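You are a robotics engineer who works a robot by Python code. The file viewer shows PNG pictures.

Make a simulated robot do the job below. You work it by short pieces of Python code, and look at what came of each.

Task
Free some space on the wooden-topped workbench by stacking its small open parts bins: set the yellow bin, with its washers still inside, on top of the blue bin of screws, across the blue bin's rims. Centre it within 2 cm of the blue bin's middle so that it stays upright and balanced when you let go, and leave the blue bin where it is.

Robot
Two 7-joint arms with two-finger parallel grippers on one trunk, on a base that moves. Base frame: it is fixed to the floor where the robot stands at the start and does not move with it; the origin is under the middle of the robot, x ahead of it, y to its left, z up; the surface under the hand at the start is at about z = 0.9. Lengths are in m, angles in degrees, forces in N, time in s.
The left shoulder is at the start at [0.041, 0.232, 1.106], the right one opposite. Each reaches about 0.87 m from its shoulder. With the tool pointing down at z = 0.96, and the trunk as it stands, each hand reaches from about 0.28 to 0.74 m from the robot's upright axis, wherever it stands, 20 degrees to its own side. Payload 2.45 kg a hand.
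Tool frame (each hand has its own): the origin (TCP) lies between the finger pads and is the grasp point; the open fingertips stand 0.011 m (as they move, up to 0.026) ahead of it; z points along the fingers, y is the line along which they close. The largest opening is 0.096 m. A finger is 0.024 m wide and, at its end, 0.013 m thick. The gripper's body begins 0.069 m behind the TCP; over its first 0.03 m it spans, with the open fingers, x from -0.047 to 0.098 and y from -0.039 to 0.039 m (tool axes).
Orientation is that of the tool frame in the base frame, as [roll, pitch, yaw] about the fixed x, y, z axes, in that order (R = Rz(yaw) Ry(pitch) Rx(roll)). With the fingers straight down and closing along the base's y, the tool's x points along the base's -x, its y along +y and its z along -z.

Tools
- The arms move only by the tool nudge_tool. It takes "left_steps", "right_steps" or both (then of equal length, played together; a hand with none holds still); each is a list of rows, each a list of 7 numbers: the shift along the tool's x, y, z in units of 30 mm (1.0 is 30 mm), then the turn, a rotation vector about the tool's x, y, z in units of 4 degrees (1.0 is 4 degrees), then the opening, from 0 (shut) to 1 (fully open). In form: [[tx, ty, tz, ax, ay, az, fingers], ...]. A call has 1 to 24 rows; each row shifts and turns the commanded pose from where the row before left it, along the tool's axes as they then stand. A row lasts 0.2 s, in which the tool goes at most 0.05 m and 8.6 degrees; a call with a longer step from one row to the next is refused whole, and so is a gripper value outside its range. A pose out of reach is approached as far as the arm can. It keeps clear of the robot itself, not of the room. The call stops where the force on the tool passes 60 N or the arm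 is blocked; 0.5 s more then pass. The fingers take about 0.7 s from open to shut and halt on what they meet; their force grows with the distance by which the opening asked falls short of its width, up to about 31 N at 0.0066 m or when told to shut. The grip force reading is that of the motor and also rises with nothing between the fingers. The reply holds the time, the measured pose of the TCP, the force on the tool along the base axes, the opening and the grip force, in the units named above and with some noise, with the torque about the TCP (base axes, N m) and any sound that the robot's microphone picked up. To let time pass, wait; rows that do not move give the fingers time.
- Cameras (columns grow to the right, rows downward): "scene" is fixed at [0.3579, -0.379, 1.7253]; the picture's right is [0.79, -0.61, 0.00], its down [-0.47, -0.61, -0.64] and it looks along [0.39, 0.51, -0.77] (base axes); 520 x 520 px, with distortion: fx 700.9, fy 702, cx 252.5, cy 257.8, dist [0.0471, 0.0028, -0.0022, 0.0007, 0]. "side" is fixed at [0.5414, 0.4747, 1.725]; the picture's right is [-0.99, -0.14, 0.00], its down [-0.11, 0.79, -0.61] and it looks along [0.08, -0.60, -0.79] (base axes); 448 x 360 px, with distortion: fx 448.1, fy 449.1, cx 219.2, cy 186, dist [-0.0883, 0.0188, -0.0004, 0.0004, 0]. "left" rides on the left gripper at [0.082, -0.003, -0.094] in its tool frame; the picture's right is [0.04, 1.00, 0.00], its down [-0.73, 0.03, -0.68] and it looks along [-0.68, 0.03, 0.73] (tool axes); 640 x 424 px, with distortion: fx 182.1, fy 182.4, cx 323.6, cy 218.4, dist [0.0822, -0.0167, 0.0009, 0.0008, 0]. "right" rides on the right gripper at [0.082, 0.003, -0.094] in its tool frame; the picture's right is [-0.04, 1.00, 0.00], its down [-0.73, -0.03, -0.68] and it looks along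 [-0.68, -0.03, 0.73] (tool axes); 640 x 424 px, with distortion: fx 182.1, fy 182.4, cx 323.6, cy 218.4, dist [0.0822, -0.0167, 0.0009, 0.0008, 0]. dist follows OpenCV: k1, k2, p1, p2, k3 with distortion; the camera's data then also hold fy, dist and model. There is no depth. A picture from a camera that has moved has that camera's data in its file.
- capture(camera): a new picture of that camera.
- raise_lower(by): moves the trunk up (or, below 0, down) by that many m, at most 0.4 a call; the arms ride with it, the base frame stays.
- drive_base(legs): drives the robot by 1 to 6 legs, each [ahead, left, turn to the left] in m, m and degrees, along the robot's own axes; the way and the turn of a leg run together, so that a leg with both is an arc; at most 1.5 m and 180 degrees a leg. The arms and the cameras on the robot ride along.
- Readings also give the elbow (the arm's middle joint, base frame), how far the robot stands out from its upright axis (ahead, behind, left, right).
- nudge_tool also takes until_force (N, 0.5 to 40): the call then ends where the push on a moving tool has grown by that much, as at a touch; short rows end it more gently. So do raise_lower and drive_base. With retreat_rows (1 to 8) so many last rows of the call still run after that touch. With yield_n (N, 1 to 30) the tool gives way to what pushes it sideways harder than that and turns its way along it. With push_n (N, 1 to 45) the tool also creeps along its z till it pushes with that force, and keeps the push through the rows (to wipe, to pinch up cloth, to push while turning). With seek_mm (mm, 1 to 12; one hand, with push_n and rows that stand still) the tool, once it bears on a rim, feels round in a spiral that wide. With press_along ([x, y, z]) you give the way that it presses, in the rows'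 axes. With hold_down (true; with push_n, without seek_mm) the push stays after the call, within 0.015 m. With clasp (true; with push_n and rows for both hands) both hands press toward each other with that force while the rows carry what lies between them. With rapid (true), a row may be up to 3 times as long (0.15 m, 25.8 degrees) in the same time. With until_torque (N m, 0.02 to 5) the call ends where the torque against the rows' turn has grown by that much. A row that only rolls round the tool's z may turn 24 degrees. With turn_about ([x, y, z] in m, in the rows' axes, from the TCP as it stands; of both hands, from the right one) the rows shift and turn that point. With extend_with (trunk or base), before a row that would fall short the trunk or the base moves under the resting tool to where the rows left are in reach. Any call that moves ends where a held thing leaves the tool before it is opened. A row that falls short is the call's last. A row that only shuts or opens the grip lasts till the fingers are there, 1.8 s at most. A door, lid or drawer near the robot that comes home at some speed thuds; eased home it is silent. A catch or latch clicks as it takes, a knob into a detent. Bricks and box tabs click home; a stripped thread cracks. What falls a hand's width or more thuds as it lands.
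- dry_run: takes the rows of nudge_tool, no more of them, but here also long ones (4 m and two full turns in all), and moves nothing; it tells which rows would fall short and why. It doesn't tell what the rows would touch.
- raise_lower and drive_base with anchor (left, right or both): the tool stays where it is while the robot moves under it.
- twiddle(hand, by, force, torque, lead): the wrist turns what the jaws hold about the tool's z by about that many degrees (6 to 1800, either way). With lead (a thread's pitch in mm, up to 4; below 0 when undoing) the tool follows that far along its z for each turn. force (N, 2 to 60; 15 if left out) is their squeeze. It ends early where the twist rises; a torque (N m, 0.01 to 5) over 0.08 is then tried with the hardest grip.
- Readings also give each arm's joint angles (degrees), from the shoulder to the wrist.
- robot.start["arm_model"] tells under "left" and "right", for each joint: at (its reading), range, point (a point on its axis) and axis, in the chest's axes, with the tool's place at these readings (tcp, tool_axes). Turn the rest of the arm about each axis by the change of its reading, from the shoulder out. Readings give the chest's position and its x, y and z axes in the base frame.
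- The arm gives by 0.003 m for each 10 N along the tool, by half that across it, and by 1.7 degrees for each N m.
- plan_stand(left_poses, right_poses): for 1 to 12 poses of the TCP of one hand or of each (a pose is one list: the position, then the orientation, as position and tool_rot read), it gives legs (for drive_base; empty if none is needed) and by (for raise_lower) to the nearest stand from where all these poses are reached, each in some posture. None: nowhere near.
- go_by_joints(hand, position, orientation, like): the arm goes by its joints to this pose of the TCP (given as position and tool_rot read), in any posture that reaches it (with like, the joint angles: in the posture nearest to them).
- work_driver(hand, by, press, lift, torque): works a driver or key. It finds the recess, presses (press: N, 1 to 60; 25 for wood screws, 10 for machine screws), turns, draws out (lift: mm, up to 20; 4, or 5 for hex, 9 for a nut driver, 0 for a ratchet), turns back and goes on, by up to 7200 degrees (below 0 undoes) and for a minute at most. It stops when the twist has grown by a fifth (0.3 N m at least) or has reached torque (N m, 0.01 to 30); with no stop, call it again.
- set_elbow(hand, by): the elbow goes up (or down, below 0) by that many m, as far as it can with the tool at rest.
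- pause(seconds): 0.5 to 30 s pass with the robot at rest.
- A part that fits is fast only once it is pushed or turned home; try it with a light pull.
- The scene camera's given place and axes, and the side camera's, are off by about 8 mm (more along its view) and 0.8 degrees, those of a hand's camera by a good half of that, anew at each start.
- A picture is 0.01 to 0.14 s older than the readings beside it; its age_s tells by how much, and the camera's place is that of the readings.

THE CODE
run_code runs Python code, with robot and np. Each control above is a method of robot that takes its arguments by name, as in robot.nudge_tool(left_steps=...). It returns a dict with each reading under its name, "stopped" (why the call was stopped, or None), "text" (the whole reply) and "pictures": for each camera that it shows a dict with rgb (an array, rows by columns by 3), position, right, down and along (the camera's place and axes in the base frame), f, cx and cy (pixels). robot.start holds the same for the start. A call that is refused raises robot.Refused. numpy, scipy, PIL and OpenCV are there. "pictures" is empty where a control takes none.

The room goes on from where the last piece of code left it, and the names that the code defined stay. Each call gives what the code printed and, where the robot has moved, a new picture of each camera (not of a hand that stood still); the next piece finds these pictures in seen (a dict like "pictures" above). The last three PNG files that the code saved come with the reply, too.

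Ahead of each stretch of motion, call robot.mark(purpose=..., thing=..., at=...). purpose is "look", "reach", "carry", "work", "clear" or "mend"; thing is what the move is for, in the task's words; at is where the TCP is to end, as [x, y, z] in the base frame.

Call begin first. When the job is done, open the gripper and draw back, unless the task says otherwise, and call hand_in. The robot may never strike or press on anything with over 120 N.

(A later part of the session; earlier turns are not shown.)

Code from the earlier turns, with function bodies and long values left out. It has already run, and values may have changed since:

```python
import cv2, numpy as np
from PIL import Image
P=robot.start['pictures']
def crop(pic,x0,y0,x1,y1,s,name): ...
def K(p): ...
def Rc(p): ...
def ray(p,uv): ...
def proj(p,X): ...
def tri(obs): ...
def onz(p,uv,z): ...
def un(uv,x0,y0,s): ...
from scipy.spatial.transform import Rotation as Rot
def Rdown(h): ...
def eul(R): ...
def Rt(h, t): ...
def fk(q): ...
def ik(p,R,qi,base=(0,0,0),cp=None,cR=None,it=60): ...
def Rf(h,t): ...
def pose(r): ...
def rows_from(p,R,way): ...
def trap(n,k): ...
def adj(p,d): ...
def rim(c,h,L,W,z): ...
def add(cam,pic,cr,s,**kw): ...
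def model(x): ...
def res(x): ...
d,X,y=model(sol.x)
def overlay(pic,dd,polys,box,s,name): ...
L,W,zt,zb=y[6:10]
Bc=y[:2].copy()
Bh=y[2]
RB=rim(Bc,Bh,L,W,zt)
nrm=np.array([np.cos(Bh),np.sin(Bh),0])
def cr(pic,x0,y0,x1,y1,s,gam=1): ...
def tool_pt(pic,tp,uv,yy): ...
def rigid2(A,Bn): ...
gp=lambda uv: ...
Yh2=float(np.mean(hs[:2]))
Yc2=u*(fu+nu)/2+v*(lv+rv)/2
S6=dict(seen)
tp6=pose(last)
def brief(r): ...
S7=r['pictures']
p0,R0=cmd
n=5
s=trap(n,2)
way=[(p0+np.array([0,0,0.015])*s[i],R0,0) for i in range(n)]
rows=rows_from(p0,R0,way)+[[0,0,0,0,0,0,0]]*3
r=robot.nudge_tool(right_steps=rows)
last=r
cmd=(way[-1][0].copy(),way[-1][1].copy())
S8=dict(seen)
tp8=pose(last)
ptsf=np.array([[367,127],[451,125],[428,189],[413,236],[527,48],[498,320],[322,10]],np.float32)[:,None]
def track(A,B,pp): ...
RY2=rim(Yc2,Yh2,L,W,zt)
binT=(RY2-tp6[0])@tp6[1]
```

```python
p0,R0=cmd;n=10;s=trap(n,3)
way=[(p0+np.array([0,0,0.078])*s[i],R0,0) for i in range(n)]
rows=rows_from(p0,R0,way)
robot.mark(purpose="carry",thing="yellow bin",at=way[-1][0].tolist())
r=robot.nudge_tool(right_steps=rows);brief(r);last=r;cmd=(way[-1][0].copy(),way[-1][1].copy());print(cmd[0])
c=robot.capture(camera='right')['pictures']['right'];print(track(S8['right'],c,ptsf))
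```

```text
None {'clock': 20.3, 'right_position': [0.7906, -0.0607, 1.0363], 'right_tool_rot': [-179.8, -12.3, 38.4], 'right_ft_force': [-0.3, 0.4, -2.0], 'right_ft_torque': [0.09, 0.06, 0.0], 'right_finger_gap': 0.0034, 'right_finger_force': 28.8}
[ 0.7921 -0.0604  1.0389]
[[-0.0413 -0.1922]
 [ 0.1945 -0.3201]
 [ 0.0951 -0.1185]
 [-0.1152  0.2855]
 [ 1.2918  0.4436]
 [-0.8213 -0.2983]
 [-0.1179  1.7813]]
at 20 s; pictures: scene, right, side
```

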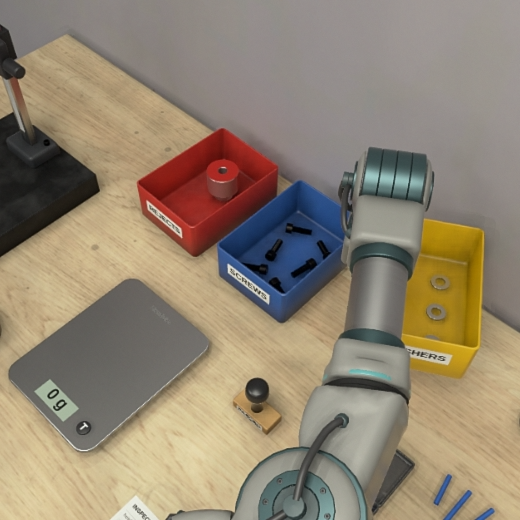

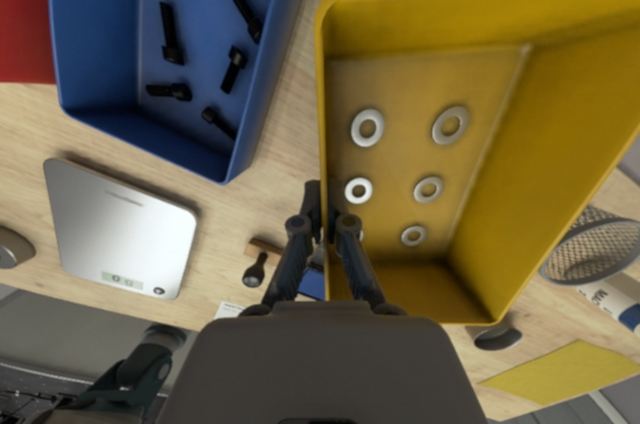

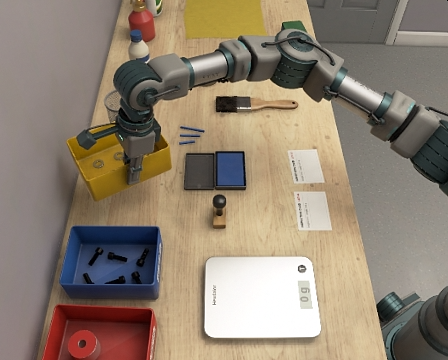

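```python
S9=dict(seen);tp9=pose(last)
print('wall n',[float(onz(adj(P['scene'],d['scene']),uv,zb)@nrm) for uv in [(367,232),(519,333)]])
sag=np.radians(1.3)
# bin frame in the tool frame
uT=binT[0]+binT[1]-binT[2]-binT[3];uT/=np.linalg.norm(uT);vT=binT[0]+binT[3]-binT[1]-binT[2];vT/=np.linalg.norm(vT);wT=np.cross(uT,vT)
Rs=Rot.from_rotvec(uT*sag).as_matrix()   # right side down
binS=binT@Rs.T;RbT=Rs@np.c_[uT,vT,wT];cT=binS.mean(0)
print('now',(binS@tp9[1].T+tp9[0]))
Rgoal=Rot.from_euler('z',Bh+np.pi/2).as_matrix()@RbT.T
H=zt-zb
cgoal=np.array([*Bc,zt+H+0.018])
p0,R0=cmd;off=p0-tp9[0];c0=tp9[0]+R0@cT
n=15;s=trap(n,4);rv=Rot.from_matrix(Rgoal@R0.T).as_rotvec()
way=[]
for i in range(n):
    Ri=Rot.from_rotvec(rv*s[i]).as_matrix()@R0;ci=c0+(cgoal-c0)*s[i]+(np.array([0,0,0.005])-0.008*nrm)*np.sin(np.pi*s[i])
    way.append((ci-Ri@cT+[0,0,off[2]]+np.r_[off[:2],0]*(1-s[i]),Ri,0))
    cs=binS@Ri.T+ci-Ri@cT
    if i%3==2:print(i,'max n',(cs@nrm).max().round(3),'low',(cs[:,2].min()-H).round(3))
rows=rows_from(p0,R0,way);print(way[-1][0],eul(way[-1][1]));dr=robot.dry_run(right_steps=rows)['text'];print(dr)
if 'every row' in dr:
    robot.mark(purpose="carry",thing="yellow bin",at=way[-1][0].tolist())
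    r=robot.nudge_tool(right_steps=rows);brief(r);last=r;cmd=(way[-1][0].copy(),way[-1][1].copy())
```

```text
wall n [0.9359512030820057, 0.9340970396972698]
now [[ 0.8609 -0.0048  1.0572]
 [ 0.9405 -0.1047  1.0548]
 [ 0.8009 -0.216   1.0545]
 [ 0.7213 -0.1161  1.0569]]
2 max n 0.913 low 0.988
5 max n 0.905 low 0.99
8 max n 0.892 low 0.989
11 max n 0.879 low 0.986
14 max n 0.872 low 0.984
[0.7399 0.0842 1.0338] [179.07   -12.2011  98.5178]
every row is in reach
None {'clock': 24.0, 'right_position': [0.7409, 0.0826, 1.0343], 'right_tool_rot': [179.3, -12.3, 98.4], 'right_ft_force': [0.6, 0.4, -1.6], 'right_ft_torque': [-0.03, 0.11, 0.0], 'right_finger_gap': 0.0034, 'right_finger_force': 28.6}
at 24 s; pictures: scene, right, side
```

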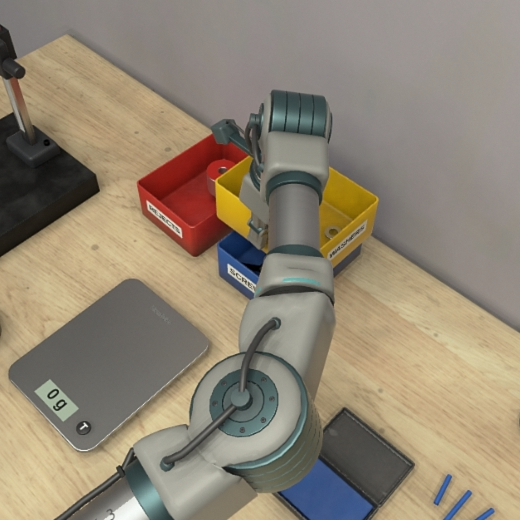

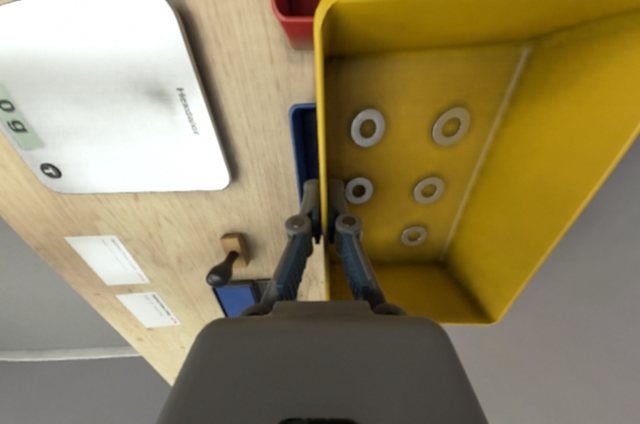

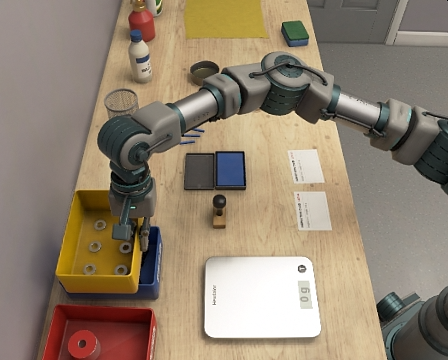

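```python
S10=dict(seen);tp10=pose(last)
Yn=binS@tp10[1].T+tp10[0];print(Yn,Yn.mean(0),Bc);print(track(S9['right'],S10['right'],ptsf))
Yb=Yn-[0,0,H]
overlay(S10['scene'],d['scene'],[(RB,(255,255,0)),(Yn,(255,0,0))],(180,110,400,330),5,'a.png')
overlay(S10['side'],d['side'],[(RB,(255,255,0)),(Yn,(255,0,0)),(Yb,(0,255,0))],(40,170,180,330),7,'b.png')
overlay(S10['right'],d['right'],[(RB,(255,255,0)),(Yn,(255,0,0))],(240,0,520,340),3,'c.png')
```

```text
[[ 0.7276  0.1714  1.0552]
 [ 0.854   0.19    1.0547]
 [ 0.88    0.0134  1.0544]
 [ 0.7536 -0.0052  1.0549]] [0.8038 0.0924 1.0548] [0.8028 0.0941]
[[  0.145   -0.0099]
 [  0.4955   0.7475]
 [  0.3423   0.2003]
 [  0.0165  -0.0997]
 [-47.9734   2.9143]
 [-29.9149  31.6708]
 [  1.0327   0.1207]]
at 24 s; pictures: a.png, b.png, c.png
```

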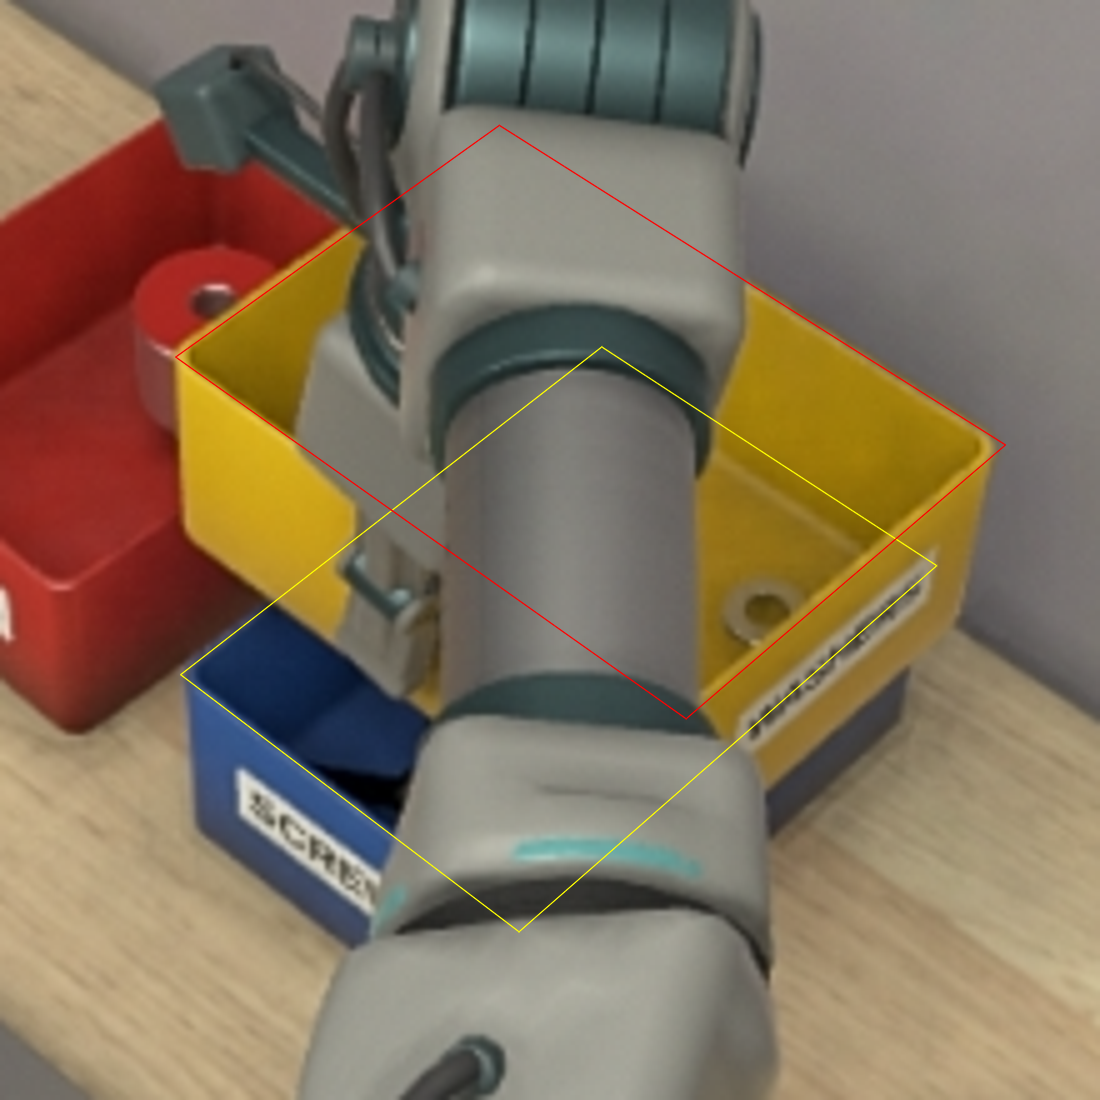

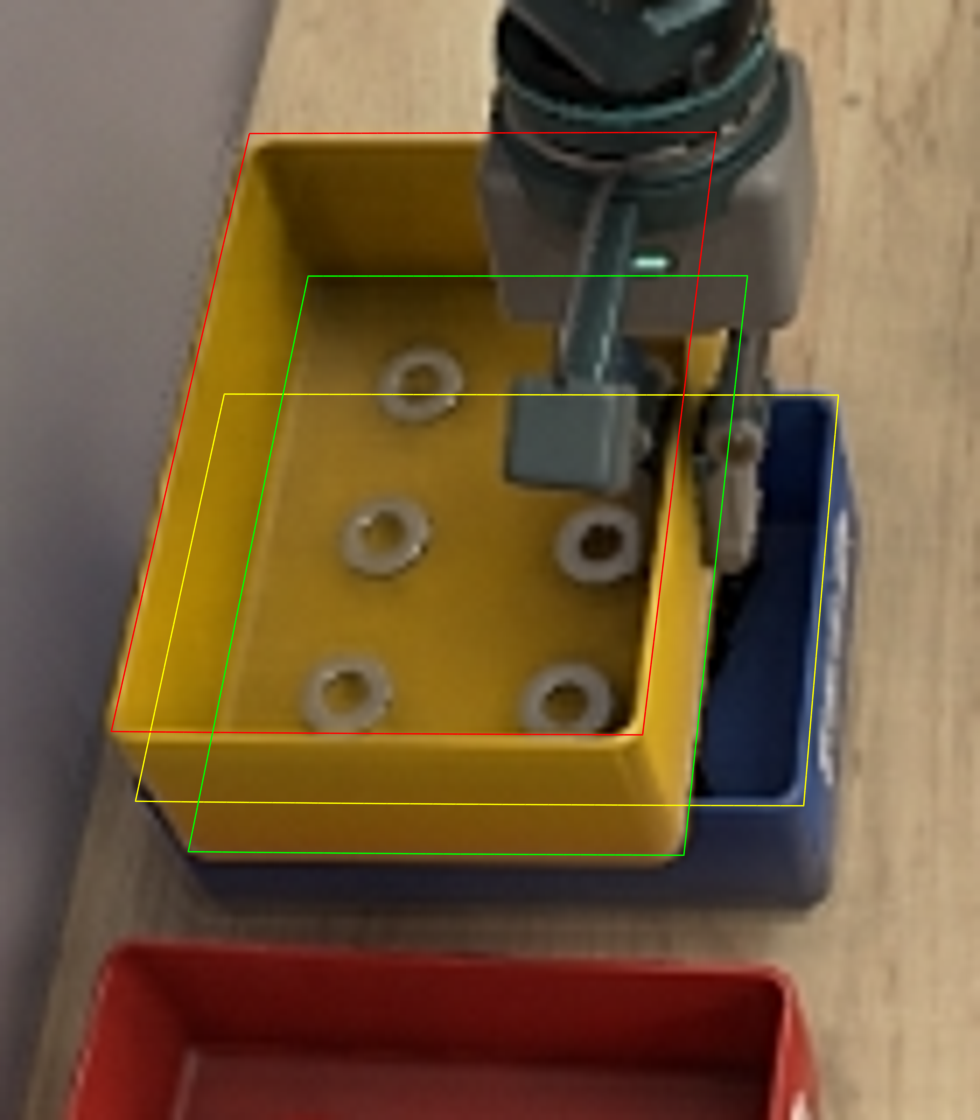

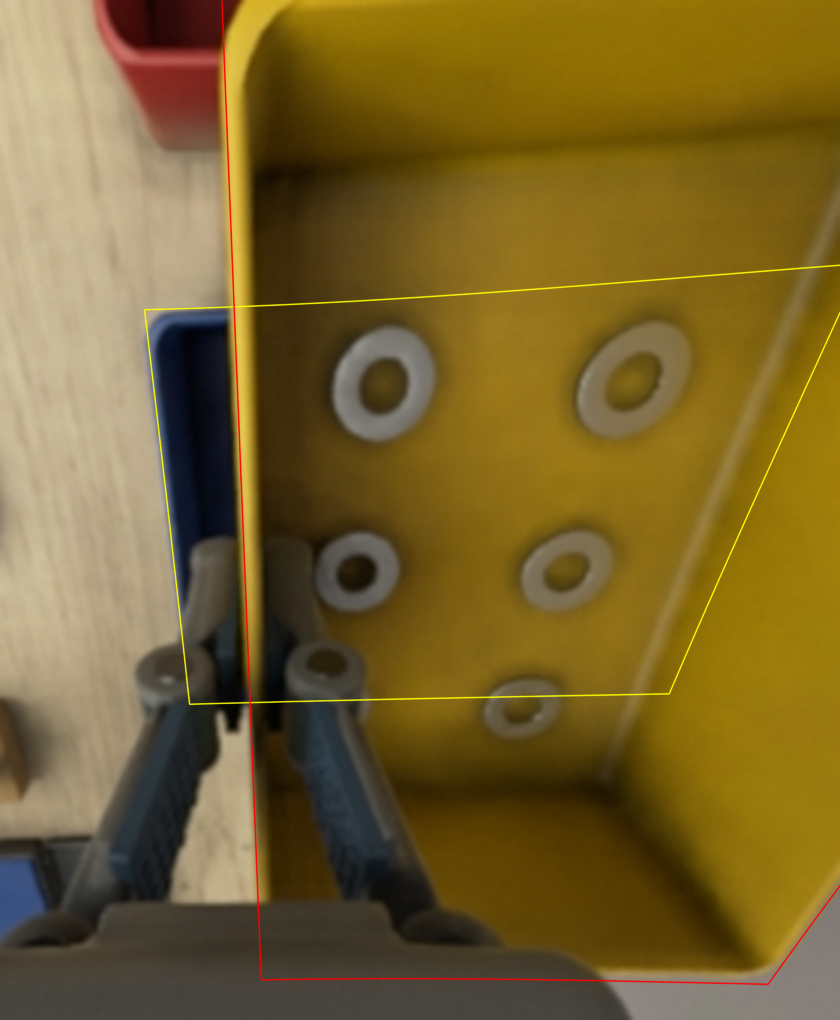

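```python
p0,R0=cmd
dz=np.cumsum([0.003,0.005,0.004,0.003,0.002]+[0.001]*9)
way=[(p0+np.array([-0.001*min(1,z/0.015),0,-z]),R0,0) for z in dz]
rows=rows_from(p0,R0,way)
robot.mark(purpose="carry",thing="yellow bin",at=[float(tp10[0][0]-0.001),float(tp10[0][1]),float(tp10[0][2]-0.021)])
r=robot.nudge_tool(right_steps=rows,until_force=2.5);print(r['text']);last=r
```

```text
clock: 26.2
left_position: [0.2517, 0.5516, 1.2316]
left_tool_rot: [-180.0, -0.2, -138.9]
left_ft_force: [-0.4, -0.1, -0.2]
left_ft_torque: [-0.01, 0.04, 0.02]
left_finger_gap: 0.0959
left_finger_force: 0.0
left_joint angles: [133.6, 29.6, -99.1, 58.3, -66.3, 115.4, -148.5]
left_elbow: [-0.0262, 0.4745, 1.2969]
right_position: [0.7384, 0.0826, 1.0142]
right_tool_rot: [178.8, -12.4, 98.6]
right_ft_force: [-1.2, -0.2, -1.2]
right_ft_torque: [-0.02, 0.08, -0.01]
right_finger_gap: 0.0034
right_finger_force: 28.2
right_joint angles: [118.8, 51.2, -110.4, 63.4, -68.2, 85.2, -47.3]
right_elbow: [0.5143, -0.1914, 1.1876]
right joints allow a turn about the tool's z of: [230.0, -120.0]
trunk travel left (down, up): [-0.274, 0.292]
robot x, y, heading: [-0.002, -0.0005, 40.9]
stands out: [0.667, 0.306, 0.446, 0.557]
chest position: [0.0208, 0.0163, 1.1064]
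chest axes: [[0.7502, 0.6529, -0.1043], [-0.6564, 0.7544, 0.0013], [0.0795, 0.0675, 0.9945]]
stopped in row 9 (right hand): the force on the tool changed by as much as was asked; the commanded pose now lies on the row's line, as far along as the tool got
at 26 s; pictures: scene, right, side
```

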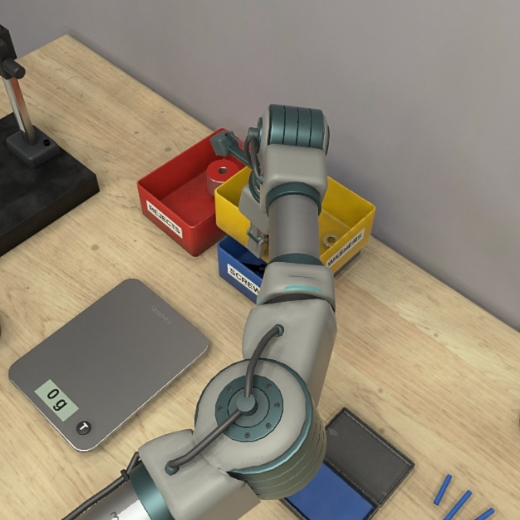

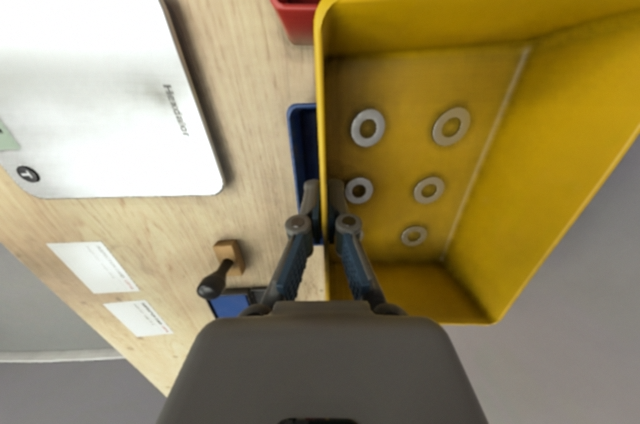

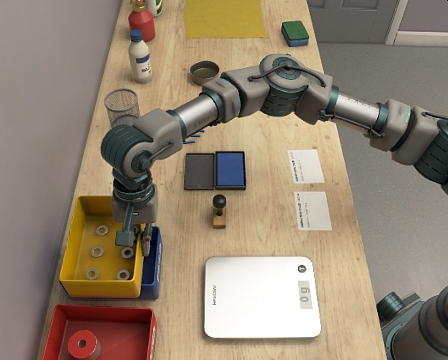

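```python
S11=dict(seen);tp11=pose(last)
p0,R0=tp11[0].copy(),cmd[1]
p1=p0-[0,0,0.001]
way=[(p1,R0,0),(p1,R0,0.3)]
end=np.array([0.58,-0.02,1.15])
# straight up out of the bin, then curving back
ctrl=np.array([p1,p1+[0,0,0.09],p1+[0,0,0.13],p1+[0,0,0.14],end])
tt=np.linspace(0,1,400);from scipy.special import comb
cur=sum(comb(4,k)*((1-tt)**(4-k)*tt**k)[:,None]*ctrl[k] for k in range(5));al=np.r_[0,np.cumsum(np.linalg.norm(np.diff(cur,axis=0),axis=1))]
n=13;s=trap(n,3)
for i in range(n):
    pp=np.array([np.interp(s[i]*al[-1],al,cur[:,j]) for j in range(3)])
    way.append((pp,R0,0.3+0.7*np.clip((s[i]-0.3)/0.5,0,1)));print((pp-p1).round(4),round(way[-1][2],2))
rows=rows_from(p0,R0,way);dr=robot.dry_run(right_steps=rows)['text'];print(dr)
if 'every row' in dr:
    robot.mark(purpose="clear",thing="yellow bin",at=end.tolist())
    r=robot.nudge_tool(right_steps=rows);print(r['text']);last=r
```

```text
[-0.     -0.      0.0075] 0.3
[-0.     -0.      0.0224] 0.3
[-0.0001 -0.      0.0448] 0.3
[-0.0007 -0.0005  0.0747] 0.3
[-0.0049 -0.0032  0.1041] 0.37
[-0.0215 -0.0139  0.1254] 0.51
[-0.0456 -0.0296  0.1333] 0.65
[-0.0706 -0.0457  0.1361] 0.79
[-0.0957 -0.062   0.1371] 0.93
[-0.1208 -0.0782  0.1373] 1.0
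[-0.1396 -0.0904  0.1371] 1.0
[-0.1521 -0.0985  0.1369] 1.0
[-0.1584 -0.1026  0.1368] 1.0
every row is in reach
clock: 29.8
left_position: [0.2514, 0.5515, 1.2317]
left_tool_rot: [-180.0, -0.2, -138.9]
left_ft_force: [-0.3, 0.6, 0.1]
left_ft_torque: [0.0, -0.01, -0.01]
left_finger_gap: 0.0959
left_finger_force: 0.0
left_joint angles: [133.6, 29.4, -99.1, 57.9, -66.4, 115.4, -148.7]
left_elbow: [-0.0264, 0.472, 1.295]
right_position: [0.579, -0.0196, 1.1502]
right_tool_rot: [178.8, -12.0, 98.3]
right_ft_force: [0.2, 0.0, 1.0]
right_ft_torque: [0.0, -0.03, -0.01]
right_finger_gap: 0.0955
right_finger_force: 0.0
right_joint angles: [144.3, 71.0, -106.3, 99.6, -64.7, 105.0, -24.5]
right_elbow: [0.4633, -0.323, 1.2021]
right joints allow a turn about the tool's z of: [200.0, -150.0]
trunk travel left (down, up): [-0.274, 0.292]
robot x, y, heading: [-0.002, -0.0005, 40.9]
stands out: [0.605, 0.307, 0.445, 0.619]
chest position: [0.0202, 0.0156, 1.1067]
chest axes: [[0.7502, 0.653, -0.1037], [-0.6564, 0.7544, 0.0013], [0.0791, 0.0671, 0.9946]]
at 30 s; pictures: scene, right, side
```

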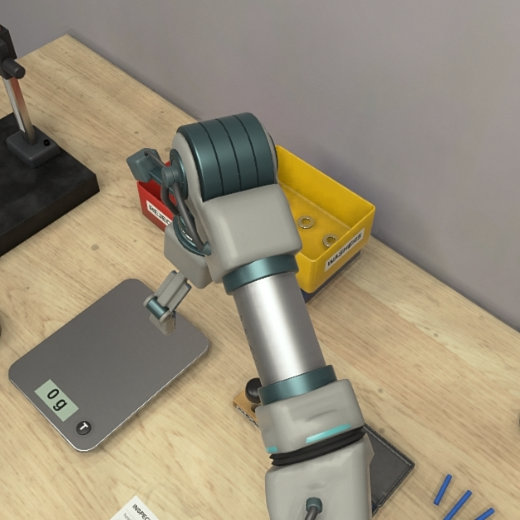

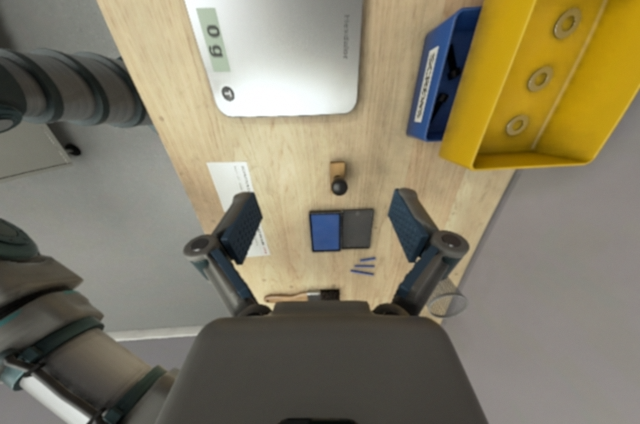

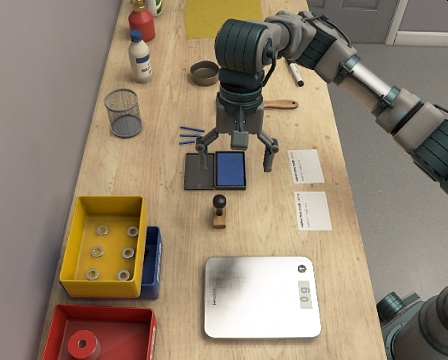

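```python
S12=dict(seen)
Yi=rim(Bc,Bh+np.pi/2,L,W,zt+H)
overlay(S12['side'],d['side'],[(RB,(255,255,255)),(Yi,(255,0,0))],(40,175,180,325),7,'a.png')
overlay(S12['scene'],d['scene'],[(RB,(255,255,255)),(Yi,(255,0,0))],(240,125,400,325),5,'b.png')
overlay(S12['right'],d['right'],[([RB[2],RB[3]],(255,255,255)),([Yi[2],Yi[3]],(255,0,0))],(390,0,640,190),4,'c.png')
```

```text
at 30 s; pictures: a.png, b.png, c.png
```

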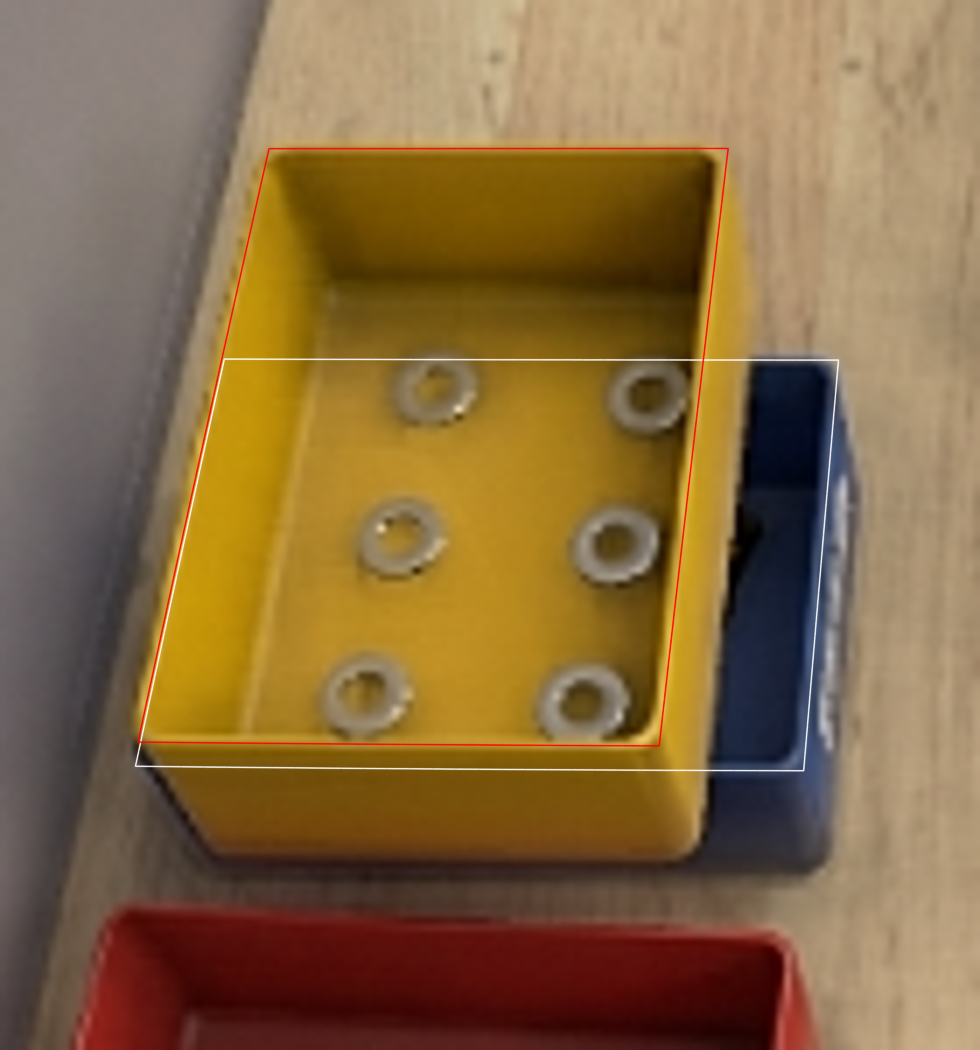

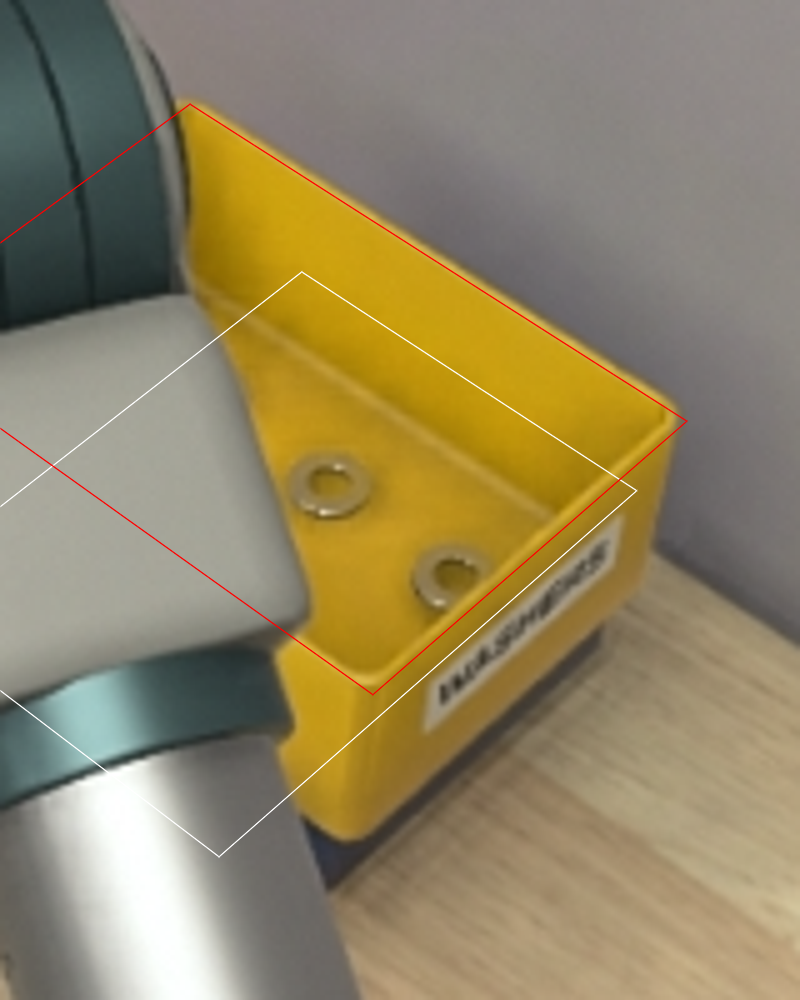

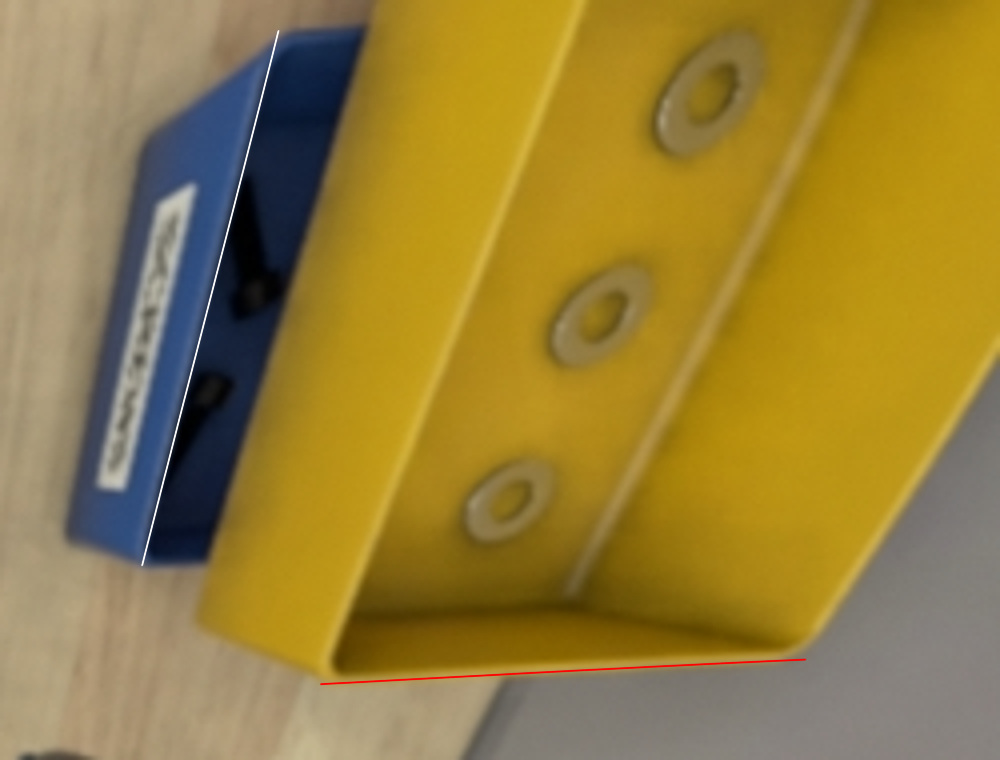

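Request:
hand_in()

```text
Handed in.
```

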